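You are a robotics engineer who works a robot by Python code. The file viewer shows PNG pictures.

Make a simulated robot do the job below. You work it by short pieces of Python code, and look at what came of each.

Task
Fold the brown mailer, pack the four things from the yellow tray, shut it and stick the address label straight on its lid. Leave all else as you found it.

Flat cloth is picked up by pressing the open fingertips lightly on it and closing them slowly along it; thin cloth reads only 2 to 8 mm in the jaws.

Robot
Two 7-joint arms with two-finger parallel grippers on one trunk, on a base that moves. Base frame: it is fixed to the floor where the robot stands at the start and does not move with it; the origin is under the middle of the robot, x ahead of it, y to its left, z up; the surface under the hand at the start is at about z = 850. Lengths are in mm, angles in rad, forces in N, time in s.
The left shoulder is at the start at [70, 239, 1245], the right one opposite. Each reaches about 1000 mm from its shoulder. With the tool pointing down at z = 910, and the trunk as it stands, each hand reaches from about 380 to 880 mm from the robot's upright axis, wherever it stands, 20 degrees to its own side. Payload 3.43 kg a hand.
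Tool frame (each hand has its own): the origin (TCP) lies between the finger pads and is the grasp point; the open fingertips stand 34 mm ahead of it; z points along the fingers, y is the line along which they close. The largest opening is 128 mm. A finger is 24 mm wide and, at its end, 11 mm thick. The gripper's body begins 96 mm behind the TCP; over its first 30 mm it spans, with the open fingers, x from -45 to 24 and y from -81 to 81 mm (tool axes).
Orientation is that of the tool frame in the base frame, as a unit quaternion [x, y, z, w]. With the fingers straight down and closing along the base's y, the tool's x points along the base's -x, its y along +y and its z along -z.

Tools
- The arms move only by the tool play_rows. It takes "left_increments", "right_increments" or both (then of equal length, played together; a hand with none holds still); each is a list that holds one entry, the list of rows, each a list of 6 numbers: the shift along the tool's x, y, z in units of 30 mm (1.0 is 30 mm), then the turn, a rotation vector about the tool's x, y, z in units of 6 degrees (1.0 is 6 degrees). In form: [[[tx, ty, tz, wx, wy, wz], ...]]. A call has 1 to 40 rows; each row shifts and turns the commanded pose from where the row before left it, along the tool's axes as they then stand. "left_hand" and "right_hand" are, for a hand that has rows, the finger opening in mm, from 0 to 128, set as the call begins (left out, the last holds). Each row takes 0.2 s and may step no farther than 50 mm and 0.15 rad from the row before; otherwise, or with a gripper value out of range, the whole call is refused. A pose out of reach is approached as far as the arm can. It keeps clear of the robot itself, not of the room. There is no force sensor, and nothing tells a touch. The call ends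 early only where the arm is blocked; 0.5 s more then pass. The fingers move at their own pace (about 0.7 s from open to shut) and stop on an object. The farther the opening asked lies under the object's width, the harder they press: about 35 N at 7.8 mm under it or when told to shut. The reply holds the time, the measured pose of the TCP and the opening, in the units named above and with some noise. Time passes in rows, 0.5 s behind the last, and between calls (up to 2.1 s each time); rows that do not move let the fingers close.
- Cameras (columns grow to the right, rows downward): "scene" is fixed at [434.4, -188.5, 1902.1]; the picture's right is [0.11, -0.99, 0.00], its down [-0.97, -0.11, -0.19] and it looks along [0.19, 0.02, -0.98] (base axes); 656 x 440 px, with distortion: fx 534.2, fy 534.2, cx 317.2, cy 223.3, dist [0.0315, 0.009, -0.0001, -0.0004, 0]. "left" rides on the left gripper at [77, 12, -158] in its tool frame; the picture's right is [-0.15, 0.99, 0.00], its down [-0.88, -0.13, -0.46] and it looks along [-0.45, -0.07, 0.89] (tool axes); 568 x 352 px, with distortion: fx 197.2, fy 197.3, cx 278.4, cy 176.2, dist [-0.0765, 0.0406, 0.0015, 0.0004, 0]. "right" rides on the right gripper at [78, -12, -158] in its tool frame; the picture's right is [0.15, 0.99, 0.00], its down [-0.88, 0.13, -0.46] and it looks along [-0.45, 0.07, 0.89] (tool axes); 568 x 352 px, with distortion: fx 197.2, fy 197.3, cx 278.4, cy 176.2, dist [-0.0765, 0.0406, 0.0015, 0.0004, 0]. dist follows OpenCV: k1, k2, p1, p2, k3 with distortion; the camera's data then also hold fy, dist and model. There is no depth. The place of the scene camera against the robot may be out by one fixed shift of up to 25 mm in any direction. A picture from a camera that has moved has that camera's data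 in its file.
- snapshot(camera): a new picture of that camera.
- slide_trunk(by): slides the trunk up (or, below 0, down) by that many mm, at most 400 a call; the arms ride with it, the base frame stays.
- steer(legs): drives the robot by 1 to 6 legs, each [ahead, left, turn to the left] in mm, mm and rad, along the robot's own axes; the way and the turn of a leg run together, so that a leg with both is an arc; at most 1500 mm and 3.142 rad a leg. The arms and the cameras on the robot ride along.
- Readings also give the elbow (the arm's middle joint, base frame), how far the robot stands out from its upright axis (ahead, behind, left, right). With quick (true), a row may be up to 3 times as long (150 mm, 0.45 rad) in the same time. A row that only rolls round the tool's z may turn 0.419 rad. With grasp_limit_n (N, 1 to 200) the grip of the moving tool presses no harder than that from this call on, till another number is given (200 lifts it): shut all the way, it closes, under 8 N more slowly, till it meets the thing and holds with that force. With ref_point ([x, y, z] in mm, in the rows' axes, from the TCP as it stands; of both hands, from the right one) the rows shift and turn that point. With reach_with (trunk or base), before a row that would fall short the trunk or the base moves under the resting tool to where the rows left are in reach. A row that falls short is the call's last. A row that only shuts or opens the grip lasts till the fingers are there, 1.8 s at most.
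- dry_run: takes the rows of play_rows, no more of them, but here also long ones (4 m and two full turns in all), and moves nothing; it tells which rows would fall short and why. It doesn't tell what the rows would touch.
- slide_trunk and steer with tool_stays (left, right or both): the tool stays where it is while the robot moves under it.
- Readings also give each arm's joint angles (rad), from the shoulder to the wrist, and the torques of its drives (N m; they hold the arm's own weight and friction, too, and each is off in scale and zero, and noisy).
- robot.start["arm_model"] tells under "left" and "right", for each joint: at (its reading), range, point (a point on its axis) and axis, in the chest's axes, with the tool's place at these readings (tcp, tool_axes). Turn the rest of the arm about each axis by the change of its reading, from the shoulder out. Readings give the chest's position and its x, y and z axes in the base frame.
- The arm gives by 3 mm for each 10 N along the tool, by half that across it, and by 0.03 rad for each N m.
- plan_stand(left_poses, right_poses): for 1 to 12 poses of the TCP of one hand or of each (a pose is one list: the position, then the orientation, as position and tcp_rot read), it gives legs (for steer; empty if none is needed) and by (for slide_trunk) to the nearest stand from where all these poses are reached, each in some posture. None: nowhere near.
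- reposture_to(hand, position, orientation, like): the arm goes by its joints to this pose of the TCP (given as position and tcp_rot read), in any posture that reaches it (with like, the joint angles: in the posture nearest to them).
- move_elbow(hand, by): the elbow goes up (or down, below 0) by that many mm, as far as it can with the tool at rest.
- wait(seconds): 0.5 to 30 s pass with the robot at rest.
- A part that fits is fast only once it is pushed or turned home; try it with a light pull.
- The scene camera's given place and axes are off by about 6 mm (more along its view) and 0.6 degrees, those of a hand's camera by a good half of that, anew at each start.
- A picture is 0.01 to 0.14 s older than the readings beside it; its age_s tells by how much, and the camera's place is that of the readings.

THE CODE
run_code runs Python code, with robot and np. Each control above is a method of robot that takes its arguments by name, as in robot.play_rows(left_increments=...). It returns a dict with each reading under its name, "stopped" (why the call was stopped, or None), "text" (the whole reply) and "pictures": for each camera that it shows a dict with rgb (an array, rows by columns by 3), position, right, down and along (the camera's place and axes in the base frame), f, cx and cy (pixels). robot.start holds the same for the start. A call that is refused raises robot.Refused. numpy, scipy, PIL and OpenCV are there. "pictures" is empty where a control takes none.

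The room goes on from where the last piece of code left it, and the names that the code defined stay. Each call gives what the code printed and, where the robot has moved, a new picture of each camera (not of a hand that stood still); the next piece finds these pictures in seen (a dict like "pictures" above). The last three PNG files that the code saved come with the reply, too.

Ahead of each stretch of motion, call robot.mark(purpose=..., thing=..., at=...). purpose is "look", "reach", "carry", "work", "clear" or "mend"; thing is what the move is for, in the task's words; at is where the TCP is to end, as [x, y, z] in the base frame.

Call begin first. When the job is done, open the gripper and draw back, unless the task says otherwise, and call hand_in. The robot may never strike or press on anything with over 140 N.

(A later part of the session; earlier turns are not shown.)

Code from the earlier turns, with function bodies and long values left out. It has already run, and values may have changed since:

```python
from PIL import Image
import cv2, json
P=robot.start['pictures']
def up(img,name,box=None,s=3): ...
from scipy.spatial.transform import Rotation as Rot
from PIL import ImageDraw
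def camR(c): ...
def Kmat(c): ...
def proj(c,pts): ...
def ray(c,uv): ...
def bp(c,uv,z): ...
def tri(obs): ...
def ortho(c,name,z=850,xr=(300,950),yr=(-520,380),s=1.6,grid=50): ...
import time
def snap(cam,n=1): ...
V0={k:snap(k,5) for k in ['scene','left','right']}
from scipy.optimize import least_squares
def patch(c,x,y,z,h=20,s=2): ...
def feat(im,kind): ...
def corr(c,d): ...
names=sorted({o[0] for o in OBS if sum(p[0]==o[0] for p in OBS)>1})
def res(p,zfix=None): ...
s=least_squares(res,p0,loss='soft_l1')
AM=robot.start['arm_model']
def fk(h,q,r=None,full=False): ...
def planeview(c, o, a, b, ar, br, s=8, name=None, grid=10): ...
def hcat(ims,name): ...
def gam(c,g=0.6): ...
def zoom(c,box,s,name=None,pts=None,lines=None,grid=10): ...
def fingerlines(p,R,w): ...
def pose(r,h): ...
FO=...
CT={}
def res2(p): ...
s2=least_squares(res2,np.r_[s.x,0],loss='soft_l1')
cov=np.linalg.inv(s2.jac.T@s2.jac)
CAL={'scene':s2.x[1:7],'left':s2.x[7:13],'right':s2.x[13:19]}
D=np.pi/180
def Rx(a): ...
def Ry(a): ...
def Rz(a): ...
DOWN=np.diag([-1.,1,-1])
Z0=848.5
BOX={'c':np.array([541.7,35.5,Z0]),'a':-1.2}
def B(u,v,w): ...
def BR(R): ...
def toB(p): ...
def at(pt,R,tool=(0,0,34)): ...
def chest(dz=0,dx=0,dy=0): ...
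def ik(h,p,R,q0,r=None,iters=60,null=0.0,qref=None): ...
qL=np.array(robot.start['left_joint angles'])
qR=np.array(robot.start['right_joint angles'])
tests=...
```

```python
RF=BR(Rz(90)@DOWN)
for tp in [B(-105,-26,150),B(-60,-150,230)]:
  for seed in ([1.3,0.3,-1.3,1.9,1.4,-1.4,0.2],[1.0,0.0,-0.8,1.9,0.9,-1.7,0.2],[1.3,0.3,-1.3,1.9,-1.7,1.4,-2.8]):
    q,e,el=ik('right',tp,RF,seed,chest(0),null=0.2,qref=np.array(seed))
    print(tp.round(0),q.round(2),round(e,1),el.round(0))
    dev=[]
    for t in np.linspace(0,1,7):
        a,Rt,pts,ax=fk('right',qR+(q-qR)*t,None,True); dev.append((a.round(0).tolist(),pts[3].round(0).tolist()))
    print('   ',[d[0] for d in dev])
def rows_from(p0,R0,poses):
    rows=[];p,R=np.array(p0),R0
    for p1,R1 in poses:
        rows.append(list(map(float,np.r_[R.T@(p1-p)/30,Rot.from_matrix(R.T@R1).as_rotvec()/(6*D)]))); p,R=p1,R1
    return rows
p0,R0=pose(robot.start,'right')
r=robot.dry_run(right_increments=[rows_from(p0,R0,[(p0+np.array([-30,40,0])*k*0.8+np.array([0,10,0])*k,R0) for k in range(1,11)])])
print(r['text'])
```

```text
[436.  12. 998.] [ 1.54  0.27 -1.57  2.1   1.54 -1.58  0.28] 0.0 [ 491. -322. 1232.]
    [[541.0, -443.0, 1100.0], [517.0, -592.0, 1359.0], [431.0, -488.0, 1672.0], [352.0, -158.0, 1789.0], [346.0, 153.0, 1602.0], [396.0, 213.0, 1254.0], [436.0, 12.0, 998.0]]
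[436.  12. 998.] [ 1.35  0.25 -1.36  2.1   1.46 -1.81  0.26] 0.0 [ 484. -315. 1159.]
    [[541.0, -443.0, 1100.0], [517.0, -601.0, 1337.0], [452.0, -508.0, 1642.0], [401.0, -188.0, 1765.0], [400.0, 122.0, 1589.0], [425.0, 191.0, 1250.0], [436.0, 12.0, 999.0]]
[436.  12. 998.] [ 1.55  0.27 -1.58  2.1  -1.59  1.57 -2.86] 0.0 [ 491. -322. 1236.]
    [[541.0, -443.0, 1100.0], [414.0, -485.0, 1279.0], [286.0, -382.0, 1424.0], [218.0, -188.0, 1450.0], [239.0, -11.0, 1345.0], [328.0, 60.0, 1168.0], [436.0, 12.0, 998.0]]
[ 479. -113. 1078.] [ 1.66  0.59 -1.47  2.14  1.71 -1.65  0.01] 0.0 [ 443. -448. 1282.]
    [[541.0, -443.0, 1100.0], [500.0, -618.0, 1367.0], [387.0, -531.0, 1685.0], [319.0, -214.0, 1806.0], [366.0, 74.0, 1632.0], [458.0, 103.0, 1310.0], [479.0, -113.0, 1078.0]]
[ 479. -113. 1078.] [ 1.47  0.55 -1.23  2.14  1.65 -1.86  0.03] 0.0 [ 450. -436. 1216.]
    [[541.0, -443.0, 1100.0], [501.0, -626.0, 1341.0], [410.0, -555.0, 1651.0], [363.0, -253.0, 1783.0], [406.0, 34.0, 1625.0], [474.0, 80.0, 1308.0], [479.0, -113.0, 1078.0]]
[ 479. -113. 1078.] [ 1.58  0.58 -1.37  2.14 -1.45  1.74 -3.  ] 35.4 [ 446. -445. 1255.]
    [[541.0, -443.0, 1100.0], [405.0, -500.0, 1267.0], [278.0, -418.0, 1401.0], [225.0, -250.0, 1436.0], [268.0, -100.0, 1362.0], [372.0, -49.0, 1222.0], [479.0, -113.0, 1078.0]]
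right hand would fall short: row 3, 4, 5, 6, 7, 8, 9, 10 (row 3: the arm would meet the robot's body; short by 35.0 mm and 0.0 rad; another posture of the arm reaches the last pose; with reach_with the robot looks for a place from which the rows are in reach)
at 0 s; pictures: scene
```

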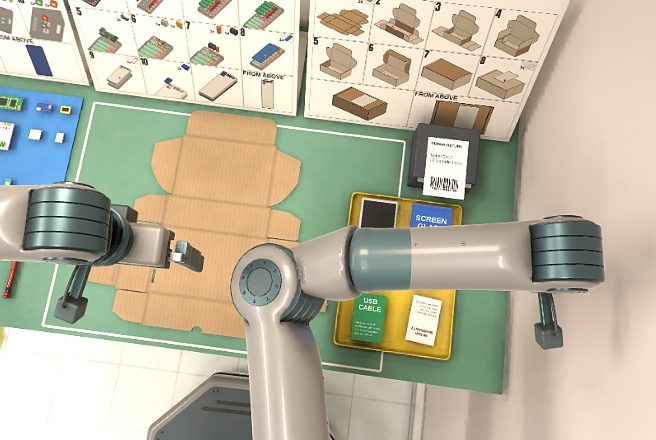

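```python
from scipy.optimize import minimize
def handpts(h,p,R,w=128):
    sy=1 if h=='left' else -1
    T=[(x,y,z) for x in(-12,12) for y in(-(w/2+11),w/2+11) for z in (34,)]+[(x,y,z) for x in(-45,24) for y in(-81,81) for z in(-96,-126)]+[(x,12*sy+y,z) for x in (60,105) for y in(-22,22) for z in(-140,-190)]+[(-75,y,z) for y in(-30,30) for z in(-130,-170)]
    return np.array(T)@R.T+p
def spheres(h,q,r):
    p,R,pts,ax=fk(h,q,r,True)
    S=[(pts[1]+(pts[3]-pts[1])*t,65) for t in(0.5,0.75,1)]+[(pts[3]+(pts[5]-pts[3])*t,58) for t in(0.25,.5,.75,1)]+[(p-R[:,2]*170,55)]+[(x,3) for x in handpts(h,p,R)]
    return np.array([s[0] for s in S]),np.array([s[1] for s in S]),p,R
def clear(c,rad):
    d=[c[:,1]+558-rad, np.where(c[:,0]>370,c[:,2]-870,np.hypot(370-c[:,0],np.maximum(c[:,2]-870,0)))-rad, 868+0.2*(c[:,2]-850)-c[:,0]-rad, np.hypot(c[:,0],c[:,1])-170-rad]
    return np.min(d,1)
ch=chest(100)
qLh,e,_=ik('left',*at(B(0,130,60),BR(DOWN)),qL,ch,null=0.1,qref=qL); cL,rL,_,_=spheres('left',qLh,ch); print(qLh,e)
tgt=B(-105,-26,140)
qe,e,el=ik('right',tgt,RF,[1.2,0.25,-1.36,2.0,1.3,-1.6,0.26],ch,null=0.2,qref=np.array([1.2,0.25,-1.36,2.0,1.3,-1.6,0.26])); print(qe,e,el)
def leg(qa,qb,n=9):
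    P_=[];cl=[];dl=[]
    for t in np.linspace(0,1,n):
        c,rad,p,R=spheres('right',qa+(qb-qa)*t,ch); P_.append(p); cl.append(clear(c,rad)); dl.append((np.linalg.norm(c[:,None]-cL[None],axis=2)-rad[:,None]-rL[None]).min())
    P_=np.array(P_); a,b=P_[0],P_[-1]; tt=np.clip((P_-a)@(b-a)/((b-a)@(b-a)),0,1); dev=np.linalg.norm(P_-a-tt[:,None]*(b-a),axis=1).max()
    return P_,np.min(cl,0),min(dl),dev,min(a[2],b[2])-P_[:,2].min()
def cost(qm):
    c=0;lim=np.array(AM['right']['range']); c+=1e4*np.sum(np.maximum(lim[:,0]+0.1-qm,0)+np.maximum(qm-lim[:,1]+0.1,0))
    for a,b in((qR,qm),(qm,qe)):
        P_,cl,dl,dev,sink=leg(a,b); c+=np.linalg.norm(np.diff(P_,axis=0),axis=1).sum()+60*np.abs(b-a).sum()+20*(np.maximum(np.array([30,50,60,30])-cl,0).sum()+max(50-dl,0)+max(dev-165,0)+max(sink-25,0))
    return c
t=time.time()
best=minimize(cost,[0.4,0,0,1.8,1.55,0.1,1.0],method='Powell',options={'maxfev':1200,'xtol':0.02})
qm=best.x; print(qm,best.fun,time.time()-t)
for a,b in((qR,qm),(qm,qe)):
    o=leg(a,b,13); print(o[0].round(0).tolist(),o[1:])
print(fk('right',qm,ch,True)[1:3])
```

```text
[ 1.445  0.622 -1.865  1.882 -1.79   1.257 -1.852] 3.773896035635931e-14
[ 1.294  0.278 -1.615  2.05   1.28  -1.588  0.225] 6.569736393625637e-13 [ 474.045 -324.367 1228.141]
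[-0.139  0.464 -0.817  2.166  1.244  1.497  2.009] 6322.863154548018 5.980674743652344
[[541.0, -443.0, 1200.0], [508.0, -492.0, 1201.0], [479.0, -529.0, 1212.0], [457.0, -552.0, 1230.0], [445.0, -560.0, 1250.0], [442.0, -555.0, 1268.0], [447.0, -536.0, 1279.0], [457.0, -506.0, 1278.0], [467.0, -466.0, 1264.0], [472.0, -419.0, 1235.0], [467.0, -368.0, 1193.0], [446.0, -316.0, 1144.0], [407.0, -265.0, 1092.0]] (array([-79.107,  72.185, 345.493,  55.514]), np.float64(209.07770856091327), np.float64(164.7704077501166), np.float64(0.0))
[[407.0, -265.0, 1092.0], [455.0, -184.0, 1125.0], [480.0, -98.0, 1155.0], [483.0, -11.0, 1178.0], [467.0, 68.0, 1187.0], [439.0, 133.0, 1180.0], [406.0, 179.0, 1157.0], [376.0, 203.0, 1120.0], [357.0, 203.0, 1076.0], [353.0, 180.0, 1032.0], [367.0, 136.0, 997.0], [396.0, 78.0, 981.0], [436.0, 12.0, 989.0]] (array([ 84.379,  57.359, 374.486,  55.514]), np.float64(0.7358460567412175), np.float64(240.01212389618883), np.float64(7.997764935867849))
(array([[-0.67 , -0.287,  0.684],
       [-0.171, -0.838, -0.519],
       [ 0.722, -0.465,  0.512]]), array([[  69.603, -162.2  , 1344.61 ],
       [  69.603, -238.4  , 1344.61 ],
       [  53.599, -295.847, 1230.793],
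       [  37.093, -408.621,  951.556],
       [ 109.236, -323.579,  936.198],
       [ 245.024, -142.63 ,  970.847],
       [ 282.668, -171.156,  999.032]]))
at 0 s; pictures: none, as the robot has not moved
```

```python
# fast batched FK
def rotb(a,th):
    K=np.array([[0,-a[2],a[1]],[a[2],0,-a[0]],[-a[1],a[0],0]]); return np.eye(3)+np.sin(th)[:,None,None]*K+(1-np.cos(th))[:,None,None]*(K@K)
def fkb(h,Q,r):
    m=AM[h];n=len(Q);R=np.tile(np.eye(3),(n,1,1));t=np.zeros((n,3));pts=[]
    for i in range(7):
        p=np.array(m['point'][i]);a=np.array(m['axis'][i]);a=a/np.linalg.norm(a);pts.append(R@p+t)
        Ri=rotb(a,Q[:,i]-m['at'][i]); t=np.einsum('nij,nj->ni',R,p-Ri@p)+t; R=R@Ri
    pc=np.array(r['chest position']); return R@np.array(m['tcp'])+t+pc,R@np.array(m['tool_axes']).T,np.stack(pts,1)+pc
HP=handpts('right',np.zeros(3),np.eye(3)); RAD=np.r_[65,65,65,58,58,58,58,55,np.full(len(HP),3)]
def legb(QA,QB,n=9):
    N=len(QA);T=np.linspace(0,1,n);Q=(QA[:,None]+(QB-QA)[:,None]*T[None,:,None]).reshape(-1,7);p,R,pts=fkb('right',Q,ch)
    c=np.concatenate([np.stack([pts[:,1]+(pts[:,3]-pts[:,1])*t for t in(.5,.75,1)]+[pts[:,3]+(pts[:,5]-pts[:,3])*t for t in(.25,.5,.75,1)]+[p-R[:,:,2]*170],1),np.einsum('nij,kj->nki',R,HP)+p[:,None]],1)
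    x,y,z=c[...,0],c[...,1],c[...,2]
    cl=np.stack([y+558,np.where(x>370,z-np.where((x>700)&(y<-320),940,870),np.hypot(370-x,np.maximum(z-870,0))),868+0.2*(z-850)-x,np.hypot(x,y)-170],-1)-RAD[None,:,None]
    cl=cl.min(1).reshape(N,n,4).min(1)
    dl=(np.linalg.norm(c[:,::2,None]-cL[None,None,::2],axis=3)-RAD[None,::2,None]-rL[None,None,::2]).min((1,2)).reshape(N,n).min(1)
    p=p.reshape(N,n,3);a,b=p[:,:1],p[:,-1:];tt=np.clip(((p-a)*(b-a)).sum(2)/(((b-a)**2).sum(2)+1e-6),0,1);dev=np.linalg.norm(p-a-tt[...,None]*(b-a),axis=2).max(1)
    sink=np.minimum(a[:,0,2],b[:,0,2])-p[...,2].min(1)
    return np.linalg.norm(np.diff(p,axis=1),axis=2).sum(1)+60*np.abs(QB-QA).sum(1)+20*(np.maximum(np.array([28,50,60,30])-cl,0).sum(1)+np.maximum(50-dl,0)+np.maximum(dev-165,0)+np.maximum(sink-25,0))
from scipy.optimize import differential_evolution
def run(k):
    def f(X):
        X=X.T; N=len(X); Qs=[np.tile(qR,(N,1))]+[X[:,7*i:7*i+7] for i in range(k)]+[np.tile(qe,(N,1))]
        return sum(legb(a,b) for a,b in zip(Qs[:-1],Qs[1:]))
    bd=[(0,1.7),(-0.35,0.8),(-1.7,1.3),(1.0,2.4),(0.3,2.7),(-1.8,1.9),(-0.5,2.5)]*k
    return differential_evolution(f,bd,vectorized=True,updating='deferred',popsize=10,maxiter=170,seed=1,polish=False,tol=1e-3)
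for k in (1,2):
    t=time.time(); o=run(k); print(k,o.fun,o.x.reshape(k,7),time.time()-t); Qs=[qR]+list(o.x.reshape(k,7))+[qe]
    for a,b in zip(Qs[:-1],Qs[1:]):
        g=leg(a,b,7); print('  ',g[0].round(0).tolist(),g[1].round(0),np.round(g[2:]))
    globals()['VIA%d'%k]=Qs
```

```text
1 4970.384932682782 [[ 0.121  0.63  -1.329  1.977  1.096  1.891  0.225]] 2.886906862258911
   [[541.0, -443.0, 1200.0], [490.0, -522.0, 1254.0], [468.0, -530.0, 1313.0], [480.0, -477.0, 1334.0], [493.0, -389.0, 1288.0], [464.0, -300.0, 1180.0], [359.0, -237.0, 1054.0]] [-50.  50. 337.  31.] [180. 160.   0.]
   [[359.0, -237.0, 1054.0], [437.0, -79.0, 1098.0], [445.0, 70.0, 1111.0], [411.0, 167.0, 1081.0], [378.0, 185.0, 1020.0], [385.0, 123.0, 973.0], [436.0, 12.0, 989.0]] [ 28.  46. 374.  31.] [ 12. 185.  16.]
2 1954.0993535872349 [[ 0.691 -0.35  -0.189  1.652  1.535  1.9    1.626]
 [ 0.242  0.532 -0.371  2.056  1.547 -0.838  1.261]] 13.54405403137207
   [[541.0, -443.0, 1200.0], [549.0, -449.0, 1215.0], [563.0, -439.0, 1229.0], [580.0, -413.0, 1236.0], [599.0, -370.0, 1235.0], [613.0, -313.0, 1223.0], [619.0, -244.0, 1200.0]] [ 24. 123. 250.  30.] [95. 45.  0.]
   [[619.0, -244.0, 1200.0], [671.0, -297.0, 1257.0], [706.0, -287.0, 1310.0], [717.0, -227.0, 1326.0], [697.0, -144.0, 1287.0], [638.0, -78.0, 1196.0], [538.0, -62.0, 1078.0]] [ 48.  69. 193.  30.] [ 95. 162.   0.]
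   [[538.0, -62.0, 1078.0], [503.0, 14.0, 1080.0], [463.0, 66.0, 1071.0], [429.0, 91.0, 1051.0], [410.0, 88.0, 1025.0], [412.0, 60.0, 1000.0], [436.0, 12.0, 988.0]] [ 48.  75. 327. 131.] [ 26. 101.   0.]
at 0 s; pictures: none, as the robot has not moved
```

```python
from scipy.spatial.transform import Slerp
CMD={h:pose(robot.start,h) for h in('left','right')}
LAST=robot.start; LOG=[]; VIEWS=[]
def ang(Ra,Rb): return np.linalg.norm(Rot.from_matrix(Ra.T@Rb).as_rotvec())
def traj(start,wps,v=35,w=0.12,blend=0.0,ease=True,n=None):
    """wps: (p,R) or (p,R,v); returns one pose per row"""
    P_=[start[0]];R_=[start[1]];T=[0.]
    for wp in wps:
        vv=wp[2] if len(wp)>2 else v
        dt=max(np.linalg.norm(wp[0]-P_[-1])/vv,ang(R_[-1],wp[1])/w,1e-6); P_.append(np.array(wp[0],float));R_.append(wp[1]);T.append(T[-1]+dt)
    P_=np.array(P_);T=np.array(T);sl=Slerp(T,Rot.from_matrix(np.array(R_)))
    ramp=min(1.5,T[-1]/2) if ease else 0
    tot=T[-1]+ramp; n=n or max(1,int(np.ceil(tot-1e-6))); out=[]
    for k in range(1,n+1):
        t=tot*k/n
        s_=t if ramp==0 else (t*t/(2*ramp) if t<ramp else (T[-1]-(tot-t)**2/(2*ramp) if t>tot-ramp else t-ramp/2))
        s_=min(max(s_,0),T[-1]); b=min(blend,s_,T[-1]-s_); ss=np.clip(s_+np.linspace(-b,b,9),0,T[-1])
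        out.append((np.array([np.interp(ss,T,P_[:,i]).mean() for i in range(3)]),sl(ss).mean().as_matrix()))
    return out
def report(r):
    for h in('left','right'):
        p,R=pose(r,h); e=p-CMD[h][0]; er=Rot.from_matrix(R@CMD[h][1].T).as_rotvec()/D
        print(h[0].upper(),'tcp',p.round(1),'tipB',toB(p+R[:,2]*34).round(1),'err',e.round(1),er.round(1),'w',r[h+'_width'],'q',np.round(r[h+'_joint angles'],2),'elb',np.round(r[h+'_elbow']),'tq',np.round(r[h+'_joint torques'],1))
    print('t',r['time_s'],'chest',r['chest position'],'stopped',r['stopped'])
def play(L=None,R=None,lw=None,rw=None,dry=False,quiet=False,**kw):
    global LAST
    a={};n=max(len(L or []),len(R or []));ps={}
    for h,X,wd in(('left',L,lw),('right',R,rw)):
        if X:
            X=list(X)+[X[-1]]*(n-len(X)); ps[h]=X; a[h+'_increments']=[rows_from(*CMD[h],X)]
            if wd is not None and not dry: a[h+'_hand']=float(wd)
    if dry:
        r=robot.dry_run(**a); print(n,'rows:',r['text']); return r
    r=robot.play_rows(**a,**kw); LAST=r; LOG.append((ps,{k:v for k,v in r.items() if k!='pictures'}))
    for h in ps: CMD[h]=ps[h][-1]
    if r['stopped'] or 'short' in r['text']: print('!!',r['text'][:600])
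    if not quiet: report(r)
    return r
def T_(h,*wps,**k): return traj(CMD[h],list(wps),**k)
def quat(R): return [float(x) for x in Rot.from_matrix(R).as_quat()]
def mark(purpose,thing,p): robot.mark(purpose=purpose,thing=thing,at=[float(round(x,1)) for x in p])
HOV=at(B(0,130,50),BR(DOWN))
for A in [(np.array([700,-290,1130.]),Ry(-75)@DOWN),(np.array([720,-260,1100.]),Ry(-80)@DOWN),(np.array([680,-330,1150.]),Ry(-75)@DOWN)]:
    play(L=T_('left',HOV),R=T_('right',A),dry=True)
    q=qR.copy()
    for p,R in T_('right',A): q,e,el=ik('right',p,R,q,chest(0))
    print(q,e,el)
```

```text
13 rows: right hand would fall short: row 9, 10, 11, 12, 13 (row 9: the arm would meet the robot's body; short by 4.0 mm and 0.017 rad; another posture of the arm reaches the last pose; with reach_with the robot looks for a place from which the rows are in reach)
[ 0.741 -0.401  0.618  2.252  2.862  1.521  2.386] 195.34935374783316 [360.418 -88.396 966.317]
14 rows: right hand would fall short: row 9, 10, 11, 12, 13, 14 (row 9: the arm would meet the robot's body; short by 19.0 mm and 0.105 rad; another posture of the arm reaches the last pose; with reach_with the robot looks for a place from which the rows are in reach)
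[ 0.514 -0.336  0.354  2.186  2.862  1.262  2.64 ] 185.69538739905718 [ 296.981 -107.689  904.411]
13 rows: every row is in reach
[ 0.967 -0.401  0.909  2.307  2.862  1.668  2.135] 219.62897851508097 [ 413.746  -94.708 1031.442]
at 0 s; pictures: scene
```

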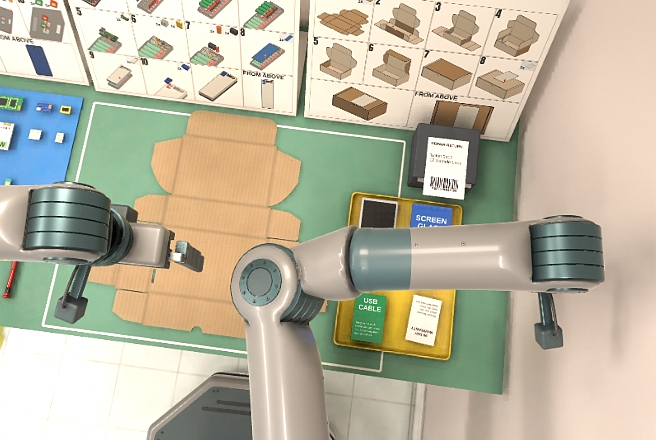

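```python
for dz in (60,120):
    ch=chest(dz,0,130)
    qLh,e,el=ik('left',*at(B(0,130,0),BR(DOWN)),qL,ch,null=0.1,qref=qL); cL,rL,_,_=spheres('left',qLh,ch); print('L',qLh,e,el)
    for tg in (B(-105,-26,140),B(-80,-160,190)):
        ref=np.array([1.0,0.45,-1.1,2.0,1.2,-1.6,0.3])
        qe,e,el=ik('right',tg,RF,ref,ch,null=0.2,qref=ref); print(dz,tg,qe,e,el)
        o=run(1); print(o.fun,o.x); Qs=[qR,o.x,qe]
        for a,b in zip(Qs[:-1],Qs[1:]):
            g=leg(a,b,7); print('  ',g[0].round(0).tolist(),g[1].round(0),np.round(g[2:]))
print(bp(corr(V0['left'],CAL['left']),[(460,5),(440,10),(250,35),(200,10),(300,10)],0))
```

```text
L [ 1.411  0.326 -1.868  1.732 -1.786  1.257 -1.699] 8.257307449193304e-14 [ 478.542  478.216 1229.051]
60 [436.179  11.705 988.5  ] [ 1.249  0.603 -1.442  2.261  1.33  -1.693  0.076] 1.9083972653305147e-13 [ 423.03  -324.6   1191.148]
5320.855092612702 [ 1.238 -0.349 -0.14   1.     0.301  1.355  1.64 ]
   [[541.0, -313.0, 1160.0], [543.0, -339.0, 1225.0], [553.0, -343.0, 1314.0], [571.0, -309.0, 1414.0], [596.0, -229.0, 1510.0], [624.0, -105.0, 1577.0], [649.0, 52.0, 1596.0]] [133. 253. 200.  31.] [ 49. 161.   0.]
   [[649.0, 52.0, 1596.0], [673.0, 94.0, 1660.0], [686.0, 188.0, 1644.0], [680.0, 281.0, 1524.0], [641.0, 301.0, 1319.0], [556.0, 203.0, 1109.0], [436.0, 12.0, 989.0]] [168.  81. 200.  31.] [  4. 277.   0.]
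60 [ 458.367 -122.79  1038.5  ] [ 1.262  0.939 -1.278  2.272  1.458 -1.718 -0.251] 5.944138448872285e-13 [ 337.669 -435.393 1228.841]
2716.149484184904 [ 0.949 -0.09  -0.406  1.     0.445  1.733  0.865]
   [[541.0, -313.0, 1160.0], [535.0, -345.0, 1215.0], [539.0, -350.0, 1283.0], [556.0, -319.0, 1351.0], [585.0, -246.0, 1401.0], [620.0, -139.0, 1412.0], [648.0, -11.0, 1368.0]] [124. 146. 136.  30.] [ 50. 161.   0.]
   [[648.0, -11.0, 1368.0], [712.0, 4.0, 1463.0], [755.0, 66.0, 1484.0], [761.0, 129.0, 1410.0], [713.0, 133.0, 1262.0], [605.0, 42.0, 1111.0], [458.0, -123.0, 1039.0]] [ 58. 131. 133.  30.] [ 18. 190.   0.]
L [ 1.318  0.302 -1.898  1.643 -1.861  1.198 -1.727] 2.136333840707812e-13 [ 471.734  468.594 1249.667]
120 [436.179  11.705 988.5  ] [ 1.13   0.604 -1.478  2.209  1.184 -1.653  0.022] 5.568575352212672e-13 [ 406.476 -324.843 1209.06 ]
3518.463016018217 [ 0.001  0.8   -1.115  1.939  1.223  1.9    0.438]
   [[541.0, -313.0, 1220.0], [482.0, -406.0, 1255.0], [451.0, -435.0, 1305.0], [458.0, -406.0, 1327.0], [477.0, -342.0, 1289.0], [462.0, -272.0, 1186.0], [373.0, -221.0, 1059.0]] [ 43.  48. 338.  20.] [150. 174.   0.]
   [[373.0, -221.0, 1059.0], [472.0, -73.0, 1087.0], [495.0, 75.0, 1093.0], [465.0, 174.0, 1065.0], [423.0, 193.0, 1012.0], [410.0, 129.0, 971.0], [436.0, 12.0, 988.0]] [ 98.  48. 336.  28.] [-25. 183.  17.]
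120 [ 458.367 -122.79  1038.5  ] [ 1.138  0.934 -1.311  2.244  1.315 -1.654 -0.284] 4.4495822018778605e-13 [ 327.412 -433.973 1254.786]
3129.7817571624882 [ 0.829 -0.082 -0.389  1.     0.307  1.748 -0.001]
   [[541.0, -313.0, 1220.0], [528.0, -346.0, 1266.0], [528.0, -350.0, 1327.0], [545.0, -316.0, 1389.0], [578.0, -240.0, 1429.0], [615.0, -126.0, 1425.0], [637.0, 7.0, 1361.0]] [124. 164. 135.  17.] [ 52. 162.   0.]
   [[637.0, 7.0, 1361.0], [709.0, 21.0, 1446.0], [760.0, 73.0, 1460.0], [770.0, 126.0, 1386.0], [723.0, 125.0, 1245.0], [611.0, 36.0, 1103.0], [458.0, -123.0, 1038.0]] [ 59. 131. 128.  17.] [ 27. 186.   0.]
[[ 251.106 1043.029    0.   ]
 [ 251.467  952.705    0.   ]
 [ 209.537  -54.536    0.   ]
 [  61.644 -293.185    0.   ]
 [ 139.182  229.194    0.   ]]
at 0 s; pictures: none, as the robot has not moved
```

```python
def sync(r,hands=('left','right')):
    global LAST
    LAST=r
    for h in hands: CMD[h]=pose(r,h)
mark('reach','brown mailer',B(0,130,300))
r=robot.steer(legs=[[0,110,0]]); print(r['text'][:300]); 
r=robot.slide_trunk(by=90); sync(r); report(r); print(r['text'])
```

```text
time_s: 2.0
left_position: [518.8, 173.4, 1133.7]
left_tcp_rot: [-0.001, 1.0, 0.0, 0.0]
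left_width: 128.1
left_joint angles: [1.887, 0.447, -1.616, 1.934, -1.274, 1.555, -1.662]
left_joint torques: [36.11, -0.25, 9.24, -2.3, 0.09, 0.08, -0.17]
left_elbow: [451.7, 505.4, 1365.0]
right_position: [547.
L tcp [ 519.8  173.9 1222.6] tipB [-24.8 137.9 340.1] err [0. 0. 0.] [0. 0. 0.] w 128.1 q [ 1.88  0.45 -1.62  1.94 -1.28  1.56 -1.66] elb [ 451.  508. 1458.] tq [36.8  0.4  9.4 -2.2  0.3  0.1 -0.1]
R tcp [ 546.8 -333.1 1186.8] tipB [  12.8 -368.4  304.3] err [0. 0. 0.] [0. 0. 0.] w 127.7 q [ 1.43 -0.31  1.14  1.84  1.6   1.98  1.65] elb [ 483.  -28. 1290.] tq [27.3  2.9 -8.6  1.1  0.1  0.4 -0.1]
t 3.8 chest [6.7, 110.7, 1335.6] stopped None
time_s: 3.8
left_position: [519.8, 173.9, 1222.6]
left_tcp_rot: [-0.001, 1.0, 0.0, 0.0]
left_width: 128.1
left_joint angles: [1.885, 0.449, -1.616, 1.937, -1.276, 1.555, -1.66]
left_joint torques: [36.78, 0.42, 9.36, -2.18, 0.28, 0.12, -0.1]
left_elbow: [451.4, 508.2, 1458.3]
right_position: [546.8, -333.1, 1186.8]
right_tcp_rot: [-0.001, 1.0, 0.0, -0.001]
right_width: 127.7
right_joint angles: [1.433, -0.307, 1.138, 1.838, 1.6, 1.981, 1.646]
right_joint torques: [27.26, 2.89, -8.61, 1.1, 0.11, 0.35, -0.06]
right_elbow: [483.1, -28.3, 1289.5]
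trunk travel left (down, up): [-815.0, 125.0]
robot x, y, heading: [3.0, 112.1, 0.002]
stands out: [592.0, 299.0, 460.0, 525.0]
chest position: [6.7, 110.7, 1335.6]
chest axes: [[1.0, 0.0007, -0.0049], [-0.0007, 1.0, 0.0], [0.0049, 0.0, 1.0]]
at 4 s; pictures: scene, right, left
```

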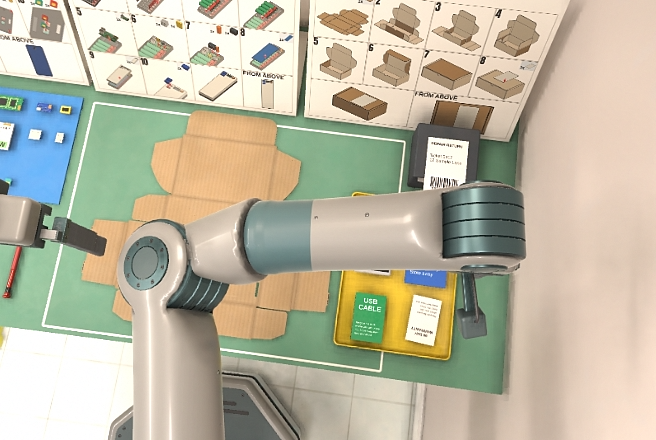

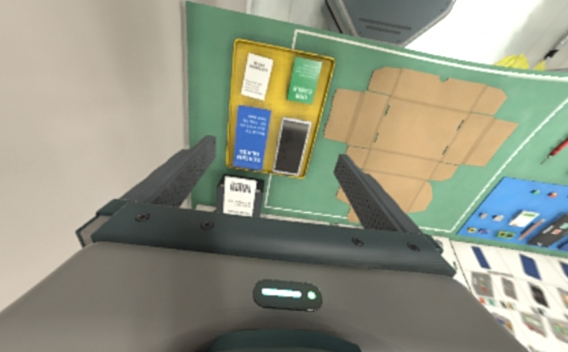

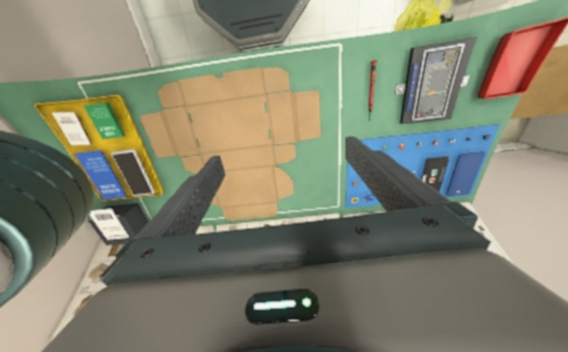

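```python
V1={k:snap(k,3) for k in ['scene','left','right']}
# average the camera's reported place to get a low-noise start of the commanded pose
def tool_from_cam(h,c):
    U,_,Vt=np.linalg.svd(camR(c).T@camR(CT[h])); R=U@Vt; return c['position']-R@CT[h]['position'],R
for h in('left','right'): print(tool_from_cam(h,V1[h])[0],CMD[h][0])
HOV=at(B(0,130,45),BR(DOWN))
mark('reach','brown mailer',HOV[0])
r=play(L=T_('left',HOV,v=40))
V2={'left':snap('left',3)}
ortho(corr(V2['left'],CAL['left']),'o1.png',Z0+2.5,(390,720),(-220,310),3,20)
```

```text
[ 518.885  174.459 1223.05 ] [ 519.8  173.9 1222.6]
[ 548.725 -330.983 1186.713] [ 546.8 -333.1 1186.8]
L tcp [542.4 167.1 928. ] tipB [ -2.1 131.5  45.5] err [-2.   1.6  0.5] [-0.1  0.1 -0.2] w 128.1 q [ 1.46  0.38 -1.88  1.81 -1.77  1.25 -1.69] elb [ 475.  479. 1277.] tq [38.9  1.2  8.9 -0.2  0.1  0.2 -0.3]
R tcp [ 547.1 -331.4 1187.4] tipB [  13.  -366.7  304.9] err [0.3 1.7 0.6] [-0.   0.  -0.1] w 127.7 q [ 1.44 -0.31  1.13  1.84  1.6   1.98  1.64] elb [ 487.  -28. 1291.] tq [27.   3.2 -8.4  0.9  0.2  0.2  0. ]
t 6.2 chest [5.5, 109.9, 1332.7] stopped None
at 6 s; pictures: scene, left, o1.png
```

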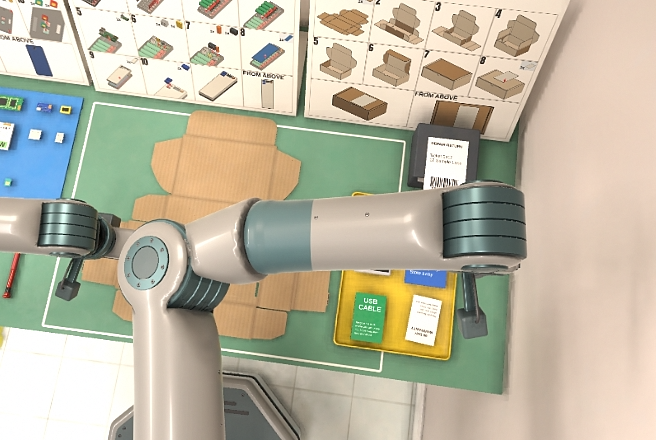

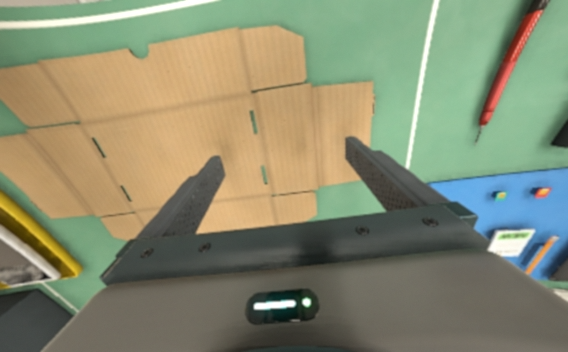

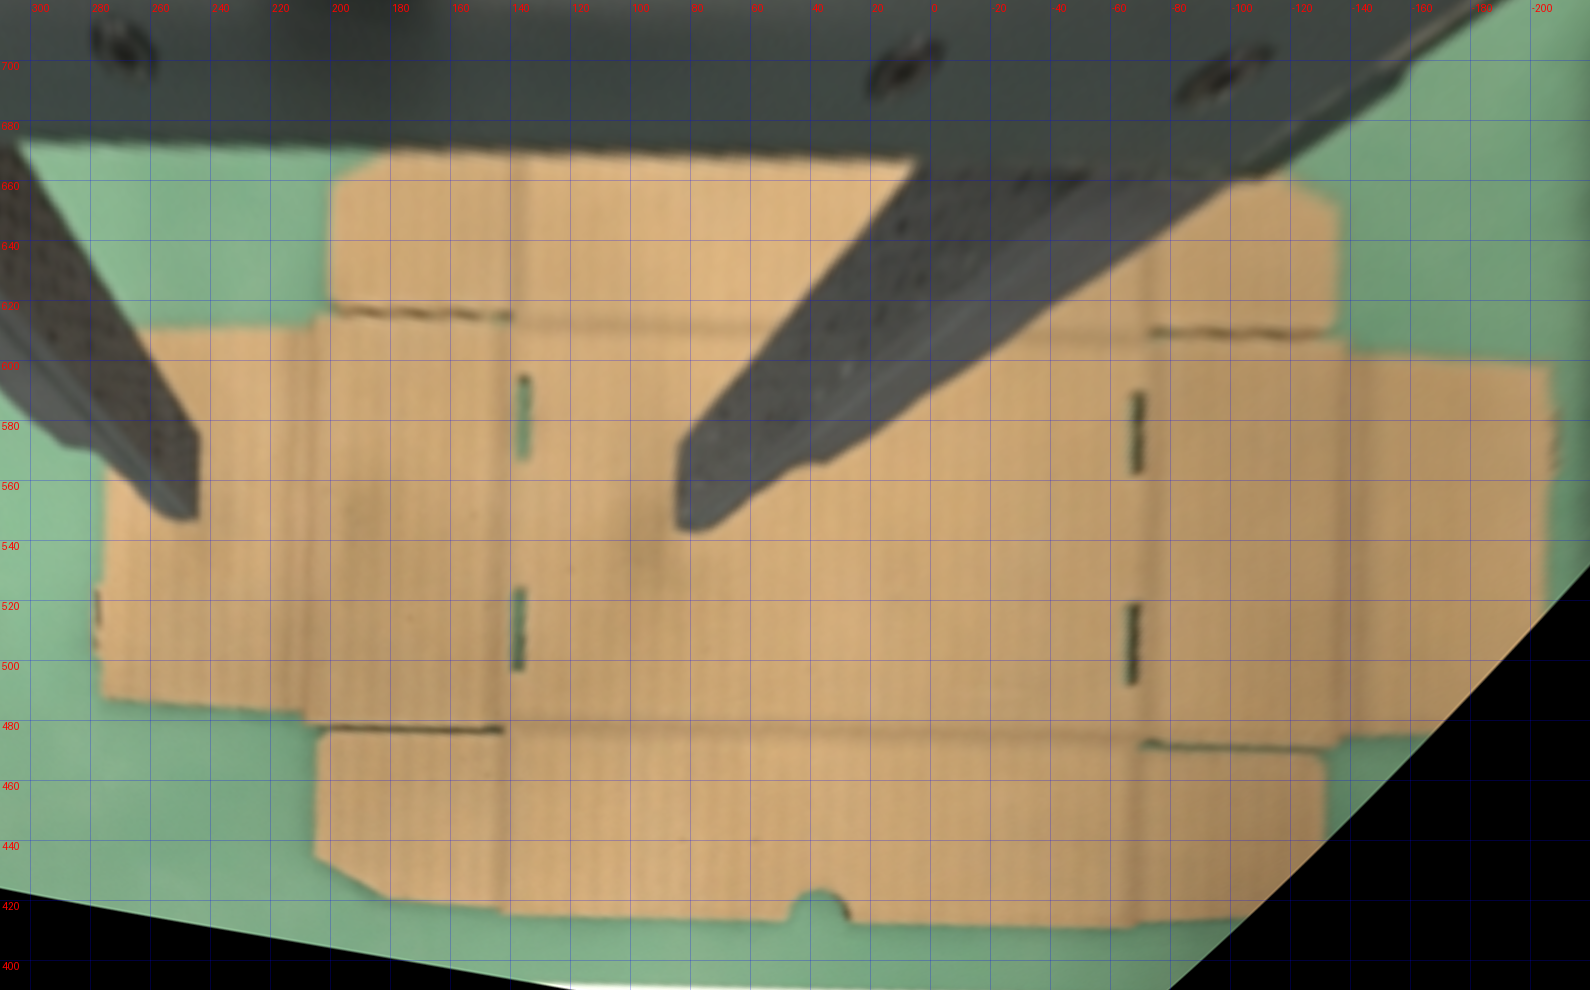

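```python
ch=LAST; qR=np.array(LAST['right_joint angles']); cL,rL,_,_=spheres('left',np.array(LAST['left_joint angles']),ch)
ref=np.array([1.0,0.45,-1.1,2.0,1.2,-1.6,0.3])
tg=B(-100,-90,150)
qe,e,el=ik('right',tg,RF,ref,ch,null=0.2,qref=ref); print(qe,e,el)
o=run(2); Qs=[qR]+list(o.x.reshape(2,7))+[qe]; print(o.fun,o.x.reshape(2,7))
for a,b in zip(Qs[:-1],Qs[1:]):
    g=leg(a,b,7); print('  ',g[0].round(0).tolist(),g[1].round(0),np.round(g[2:]))
mark('reach','brown mailer front wall',tg)
try:
    r=robot.reposture_to(hand='right',position=tg.tolist(),orientation=quat(RF),like=qe.tolist())
    CMD['right']=(tg,RF); LAST=r; report(r)
except robot.Refused as e: print('refused',e)
```

```text
[ 1.187  0.716 -1.418  2.272  1.284 -1.676 -0.031] 2.5063897803939816e-13 [ 391.335 -386.084 1208.499]
1812.4051826243744 [[ 0.713  0.121 -0.352  1.686  1.518  1.883  1.113]
 [ 0.084  0.8   -0.333  2.158  1.376 -0.285  0.99 ]]
   [[541.0, -333.0, 1190.0], [533.0, -379.0, 1221.0], [532.0, -403.0, 1256.0], [541.0, -403.0, 1285.0], [559.0, -381.0, 1300.0], [582.0, -341.0, 1294.0], [603.0, -287.0, 1262.0]] [ 70.  95. 240.  32.] [114. 112.   0.]
   [[603.0, -287.0, 1262.0], [624.0, -306.0, 1299.0], [644.0, -286.0, 1321.0], [657.0, -237.0, 1315.0], [655.0, -173.0, 1272.0], [628.0, -114.0, 1195.0], [568.0, -77.0, 1099.0]] [ 64.  76. 217.  32.] [123. 100.   0.]
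   [[568.0, -77.0, 1099.0], [541.0, 1.0, 1083.0], [505.0, 50.0, 1062.0], [470.0, 68.0, 1035.0], [444.0, 53.0, 1010.0], [434.0, 11.0, 994.0], [440.0, -52.0, 999.0]] [ 64.  75. 297.  61.] [ 11. 126.   4.]
L tcp [542.8 166.9 928.3] tipB [ -1.8 131.4  45.8] err [-1.6  1.4  0.8] [ 0.   0.2 -0.1] w 128.1 q [ 1.45  0.38 -1.88  1.8  -1.77  1.25 -1.69] elb [ 476.  479. 1273.] tq [38.6  1.3  9.4  0.1  0.1 -0.  -0.2]
R tcp [441.1 -52.2 999.5] tipB [-98.9 -89.7 117. ] err [1.3 0.2 1. ] [ 0.1  0.2 -0.1] w 127.7 q [ 1.17  0.72 -1.4   2.28  1.27 -1.69 -0.02] elb [ 388. -384. 1205.] tq [21.   4.8  8.7  3.5  0.3  0.1  0. ]
t 17.0 chest [5.5, 109.9, 1336.0] stopped None
at 17 s; pictures: scene, right
```

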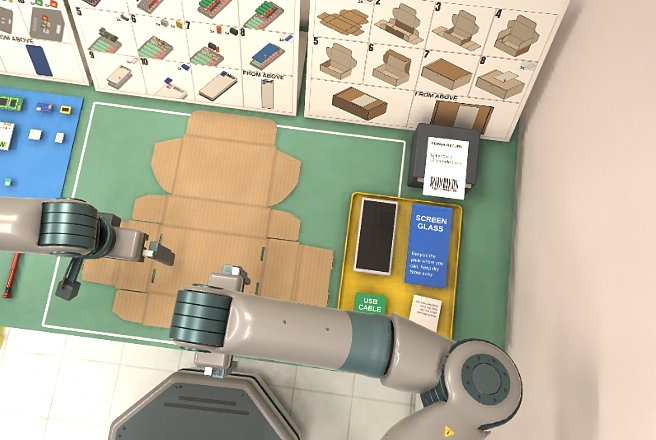

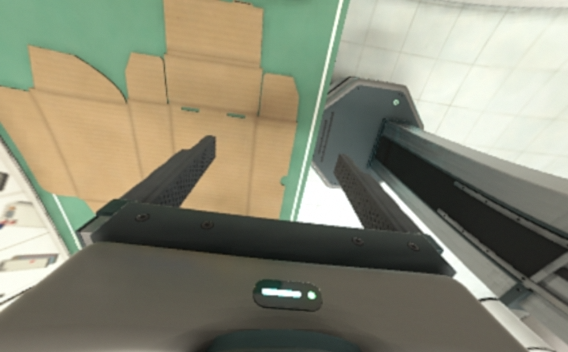

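```python
V3={k:snap(k,4) for k in ['scene','right']}
FO=[f for f in FO if not(f[0]=='r' and f[1]==(12,64,34))]
hcat([zoom(gam(V1['right'],0.8),(320,135,390,215),10,lines=None),zoom(gam(V3['right'],0.8),(180,120,250,200),10)],'s1.png')
views=[('scene',V3['scene']),('left',V0['left']),('right',V0['right']),('left',V1['left']),('right',V1['right']),('left',V2['left']),('right',V3['right'])]
FP={'wRN':(379,-319,'w'),'wLN':(393.4,333.5,'w'),'wLF':(851.6,321.7,'w'),'wRF':(838,-330,'w'),'notch':(417,37.6,'c'),'slLN':(509,138,'c'),'slLF':(580,136,'c'),'slRN':(504.4,-67,'c'),'slRF':(576,-69.6,'c'),
'lidL':(778,182,'c'),'lidR':(771,-120,'c'),'nkL':(677,138,'c'),'nkR':(671,-72,'c'),'earBL':(663,193,'c'),'earBR':(657,-126,'c'),'earFL':(427,197,'c'),'earFR':(419,-123,'c'),'inRN':(476,-201,'c'),'inRF':(596,-203,'c'),'inLN':(487,276,'c'),'inLF':(609,274,'c'),'tuckL':(798,127,'c'),'tuckR':(796,-67,'c'),'cRN':(470,-134,'c'),'cLN':(479,207,'c')}
def ecc(T,I):
    W=np.eye(2,3,dtype=np.float32); m=cv2.matchTemplate(I,T,cv2.TM_CCOEFF_NORMED); i,j=np.unravel_index(m.argmax(),m.shape)
    if min(i,j)==0 or i==m.shape[0]-1 or j==m.shape[1]-1: return 0,0,0
    di=(m[i-1,j]-m[i+1,j])/(2*(m[i-1,j]-2*m[i,j]+m[i+1,j])); dj=(m[i,j-1]-m[i,j+1])/(2*(m[i,j-1]-2*m[i,j]+m[i,j+1]))
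    return -(i+di-(m.shape[0]-1)/2)/2,-(j+dj-(m.shape[1]-1)/2)/2,m.max()
OB=[]
for n,(x,y,k) in FP.items():
    z=Z0+(2.5 if k=='c' else 0); cs=[corr(c,CAL[h]) for h,c in views]; ps=[patch(c,x,y,z,14) for c in cs]
    ok=[i for i,p in enumerate(ps) if np.percentile(p.sum(2),8)>230 and (p[...,1].astype(int)-p[...,2]).mean()>22]
    if len(ok)<2: continue
    Ts={i:feat(ps[i],k) for i in ok}; Is={i:feat(patch(cs[i],x,y,z,21),k) for i in ok}
    ref=max(ok,key=lambda i:sum(max(ecc(Ts[i],Is[j])[2]-0.9,0) for j in ok)); o=[]
    for j in ok:
        dx,dy,m=ecc(Ts[ref],Is[j])
        if m>0.93: OB.append((n,j,proj(cs[j],[x+dx,y+dy,z])[0])); o.append((j,round(float(dx),1),round(float(dy),1)))
    print(n,o)
```

```text
wRN [(1, -0.9, 0.0), (3, -2.0, 0.9), (4, -0.0, -0.0)]
wLN [(0, 0.0, -0.3), (1, 0.0, 0.0), (3, 0.3, 0.8)]
wLF [(2, -0.3, 0.5), (3, -0.0, 0.0), (4, 0.1, 0.7)]
notch [(1, -3.0, 0.7), (2, -3.1, 0.2), (3, -3.8, 1.4), (4, -2.8, 0.2), (5, -1.8, 0.3), (6, -0.0, 0.0)]
slLN [(0, 2.0, -0.1), (1, -0.0, -0.0), (3, -0.0, 0.2), (4, -0.1, -1.4), (5, 2.1, -0.3)]
slLF [(1, -0.0, -0.0), (3, -1.2, 0.3), (4, -2.3, -1.7), (5, 0.6, -0.3)]
slRN [(0, 3.2, -0.1), (1, 0.0, 0.0), (2, -0.6, -1.4), (3, -0.2, 0.8), (4, 0.7, -0.7), (5, 0.9, 0.0), (6, 2.6, 0.4)]
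slRF [(0, 1.9, -0.0), (1, 0.0, 0.0), (2, 2.2, -1.7), (3, -0.4, 0.6), (4, 0.8, -0.7), (5, 2.3, 0.0), (6, 3.1, 0.6)]
lidL [(0, -0.2, -0.5), (1, 0.0, -0.0), (2, 0.1, -0.6), (3, -0.7, -0.6), (4, 0.1, 1.0)]
lidR [(0, 0.0, 0.0), (1, -0.3, -0.7), (4, -0.0, -0.3), (6, 0.6, 1.6)]
nkL [(0, 0.8, 1.2), (1, 0.4, 2.2), (2, -0.4, -1.7), (3, -0.1, 1.2), (4, 0.0, -0.1)]
nkR [(0, 0.0, 0.1), (1, -0.7, -0.5), (2, -0.7, -2.2), (6, 1.0, -0.5)]
earBL [(0, -0.1, -0.2), (1, 0.3, -0.1), (2, 0.1, -0.2), (3, 0.0, 0.0), (4, 0.3, -0.2)]
earBR [(0, 0.7, 0.8), (2, 0.0, 0.0), (3, -0.3, 0.9), (6, 2.2, 2.3)]
earFL [(0, -0.0, 0.0), (1, 0.1, 0.3), (3, -0.2, 0.5), (4, 0.2, -0.2), (5, 1.1, -0.2)]
earFR [(1, -0.0, -0.0), (2, 0.7, -0.9), (3, -0.6, 0.4), (4, 1.1, -0.8), (6, 3.0, 1.0)]
inRN [(1, 0.0, -0.0), (2, 0.7, -0.8), (3, -0.7, 0.4), (4, 1.0, -0.1)]
inRF [(0, 0.1, 1.2), (1, -0.3, 1.0), (2, -0.0, 0.0), (3, -0.3, 1.4), (4, 0.6, 1.4), (5, 1.1, 0.4)]
inLN [(1, -0.0, 0.0), (3, -0.2, -0.2), (4, 0.0, -0.3), (5, 1.5, -0.2)]
inLF [(1, 0.3, 0.3), (3, 0.0, 0.0), (4, 0.1, 1.1)]
tuckL [(0, 0.8, 1.3), (1, 0.1, 2.0), (2, -0.0, -0.0), (3, 0.4, 1.4), (4, -2.7, 5.7), (6, 0.4, -0.4)]
tuckR [(0, -0.0, 0.0), (1, -1.5, -0.6), (3, -2.0, -0.5), (6, 0.1, 0.8)]
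cRN [(1, -0.7, 1.1), (2, 0.0, 0.0), (3, -1.5, 1.6), (4, 0.3, 1.2), (5, 0.4, 0.3), (6, 2.2, 2.3)]
cLN [(0, 0.4, 0.1), (1, 0.0, 0.0), (3, -0.4, 0.2), (4, 0.0, 0.3), (5, 1.3, -0.1)]
at 17 s; pictures: s1.png
```

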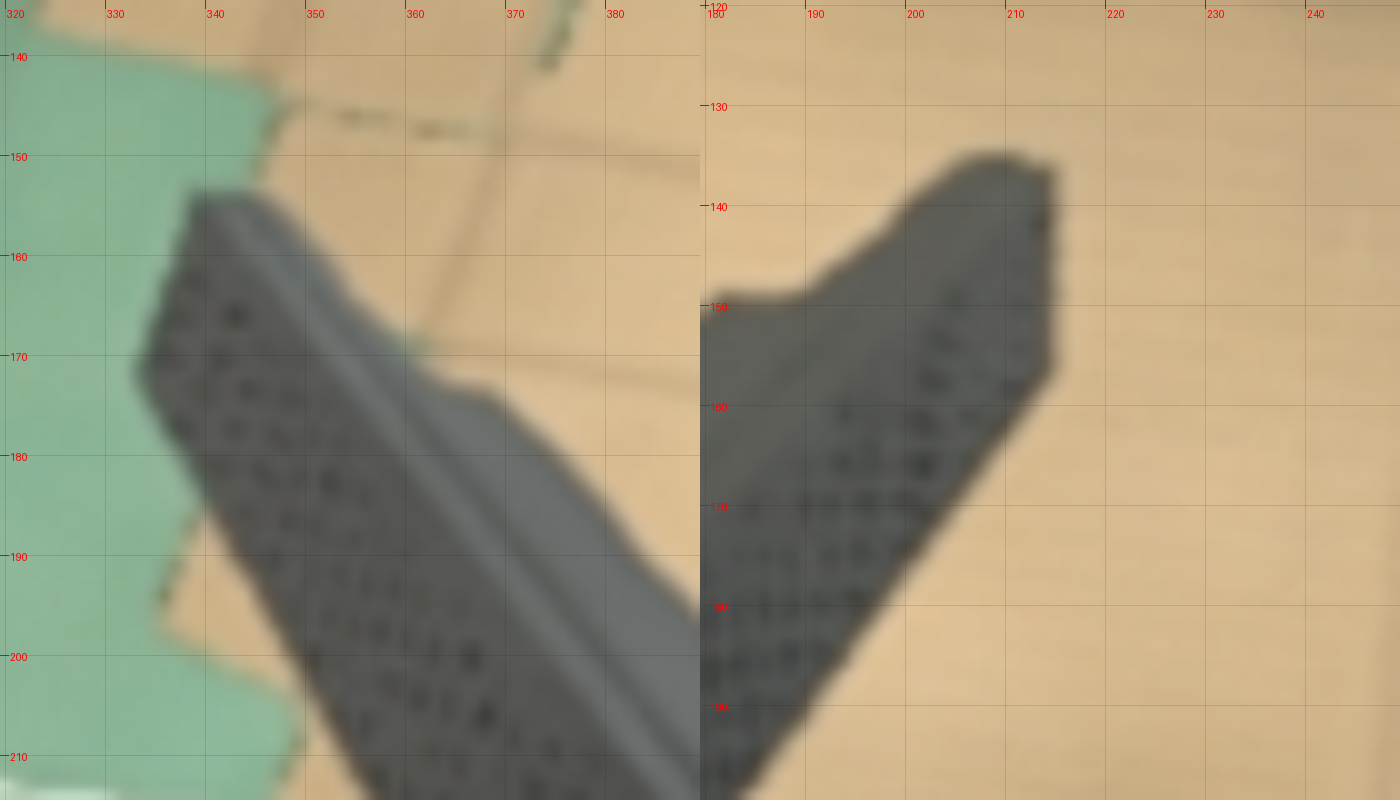

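```python
FO+=[('r',(12,64,34),(338.6,153.3)),('r',(-12,64,34),(332.7,172.3))]
nm=sorted({o[0] for o in OB}); HI={'scene':0,'left':1,'right':2}
def res3(p):
    z,g=p[0],p[1]; Dc=p[2:20].reshape(3,6); Nv=p[20:20+6*len(views)].reshape(-1,6); X=p[20+6*len(views):].reshape(-1,2); r=[]
    C=[corr(c,Dc[HI[h]]+Nv[i]) for i,(h,c) in enumerate(views)]
    for n,j,uv in OB:
        xy=X[nm.index(n)]; r+=list((proj(C[j],[xy[0],xy[1],z+(2.5 if FP[n][2]=='c' else 0)])[0]-uv)/0.3)
    for k,pt,uv in FO:
        h={'l':'left','r':'right'}[k]; q=np.array(pt,float); q[1]+=np.sign(q[1])*g; r+=list((proj(corr(CT[h],Dc[HI[h]]),q)[0]-uv)/0.5)
    r+=list(Dc[0,:3]/12)+list(Dc[0,3:]/0.007)+list((Dc[1:,:3]/2.5).ravel())+list((Dc[1:,3:]/0.0045).ravel())+list((Nv[:,:3]/0.8).ravel())+list((Nv[:,3:]/0.0015).ravel())+[g/1.0,(z-850)/6]
    return np.array(r)
s3=least_squares(res3,np.r_[Z0,1,CAL['scene'],CAL['left'],CAL['right'],np.zeros(6*len(views)),np.array([FP[n][:2] for n in nm]).ravel()],loss='soft_l1',x_scale='jac')
cov=np.linalg.inv(s3.jac.T@s3.jac); print(s3.x[:2],np.sqrt(np.diag(cov)[:2]),s3.cost); print(s3.x[2:20].reshape(3,6)); print(s3.x[20:20+6*len(views)].reshape(-1,6))
CAL={h:s3.x[2:20].reshape(3,6)[i] for h,i in HI.items()}; Z0=s3.x[0]
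NV=s3.x[20:20+6*len(views)].reshape(-1,6); CAL['scene']=CAL['scene']+NV[0]
def cam(h,n=3): return corr(snap(h,n),CAL[h])
BOX['c']=np.array([543.2,35.3,Z0])
def boxview(c,name,w=2.5,ur=(-150,150),vr=(-260,260),s=3.5,grid=20,lines=None):
    Rb=Rz(BOX['a']); im=planeview(c,B(0,0,w),-Rb[:,1],-Rb[:,0],(-vr[1],-vr[0]),(-ur[1],-ur[0]),s,None,0); d=ImageDraw.Draw(im,'RGBA')
    if grid:
        for u in range(-(-ur[0]//grid)*grid,ur[1],grid): y=(ur[1]-u)*s; d.line([(0,y),(im.width,y)],fill=(0,0,255,50)); d.text((2,y),str(u),fill=(255,0,0))
        for v in range(-(-vr[0]//grid)*grid,vr[1],grid): x=(vr[1]-v)*s; d.line([(x,0),(x,im.height)],fill=(0,0,255,50)); d.text((x+2,2),str(v),fill=(255,0,0))
    if name: im.save(name)
    return im
boxview(corr(V2['left'],CAL['left']+NV[5]),'o1.png',ur=(-145,135),vr=(-20,260),s=5,grid=10)
boxview(corr(V3['right'],CAL['right']+NV[6]),'o2.png',ur=(-145,135),vr=(-260,60),s=5,grid=10)
```

```text
[848.485   0.886] [1.485 0.475] 43.159130844489425
[[ 4.982 -1.878  3.5    0.006  0.     0.006]
 [-4.363  1.453  1.261 -0.005 -0.     0.001]
 [ 1.953  3.249 -1.719 -0.009  0.     0.   ]]
[[ 0.02  -0.008  0.015  0.     0.     0.   ]
 [ 0.17   0.308  0.151 -0.    -0.     0.   ]
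 [ 0.166 -0.113  0.076 -0.    -0.    -0.   ]
 [-0.028  0.366  0.01  -0.001  0.    -0.001]
 [-0.121 -0.039  0.08   0.    -0.     0.   ]
 [ 0.093 -0.127 -0.224  0.     0.     0.   ]
 [ 0.481 -0.139 -0.037  0.     0.001  0.   ]]
at 17 s; pictures: o1.png, o2.png
```

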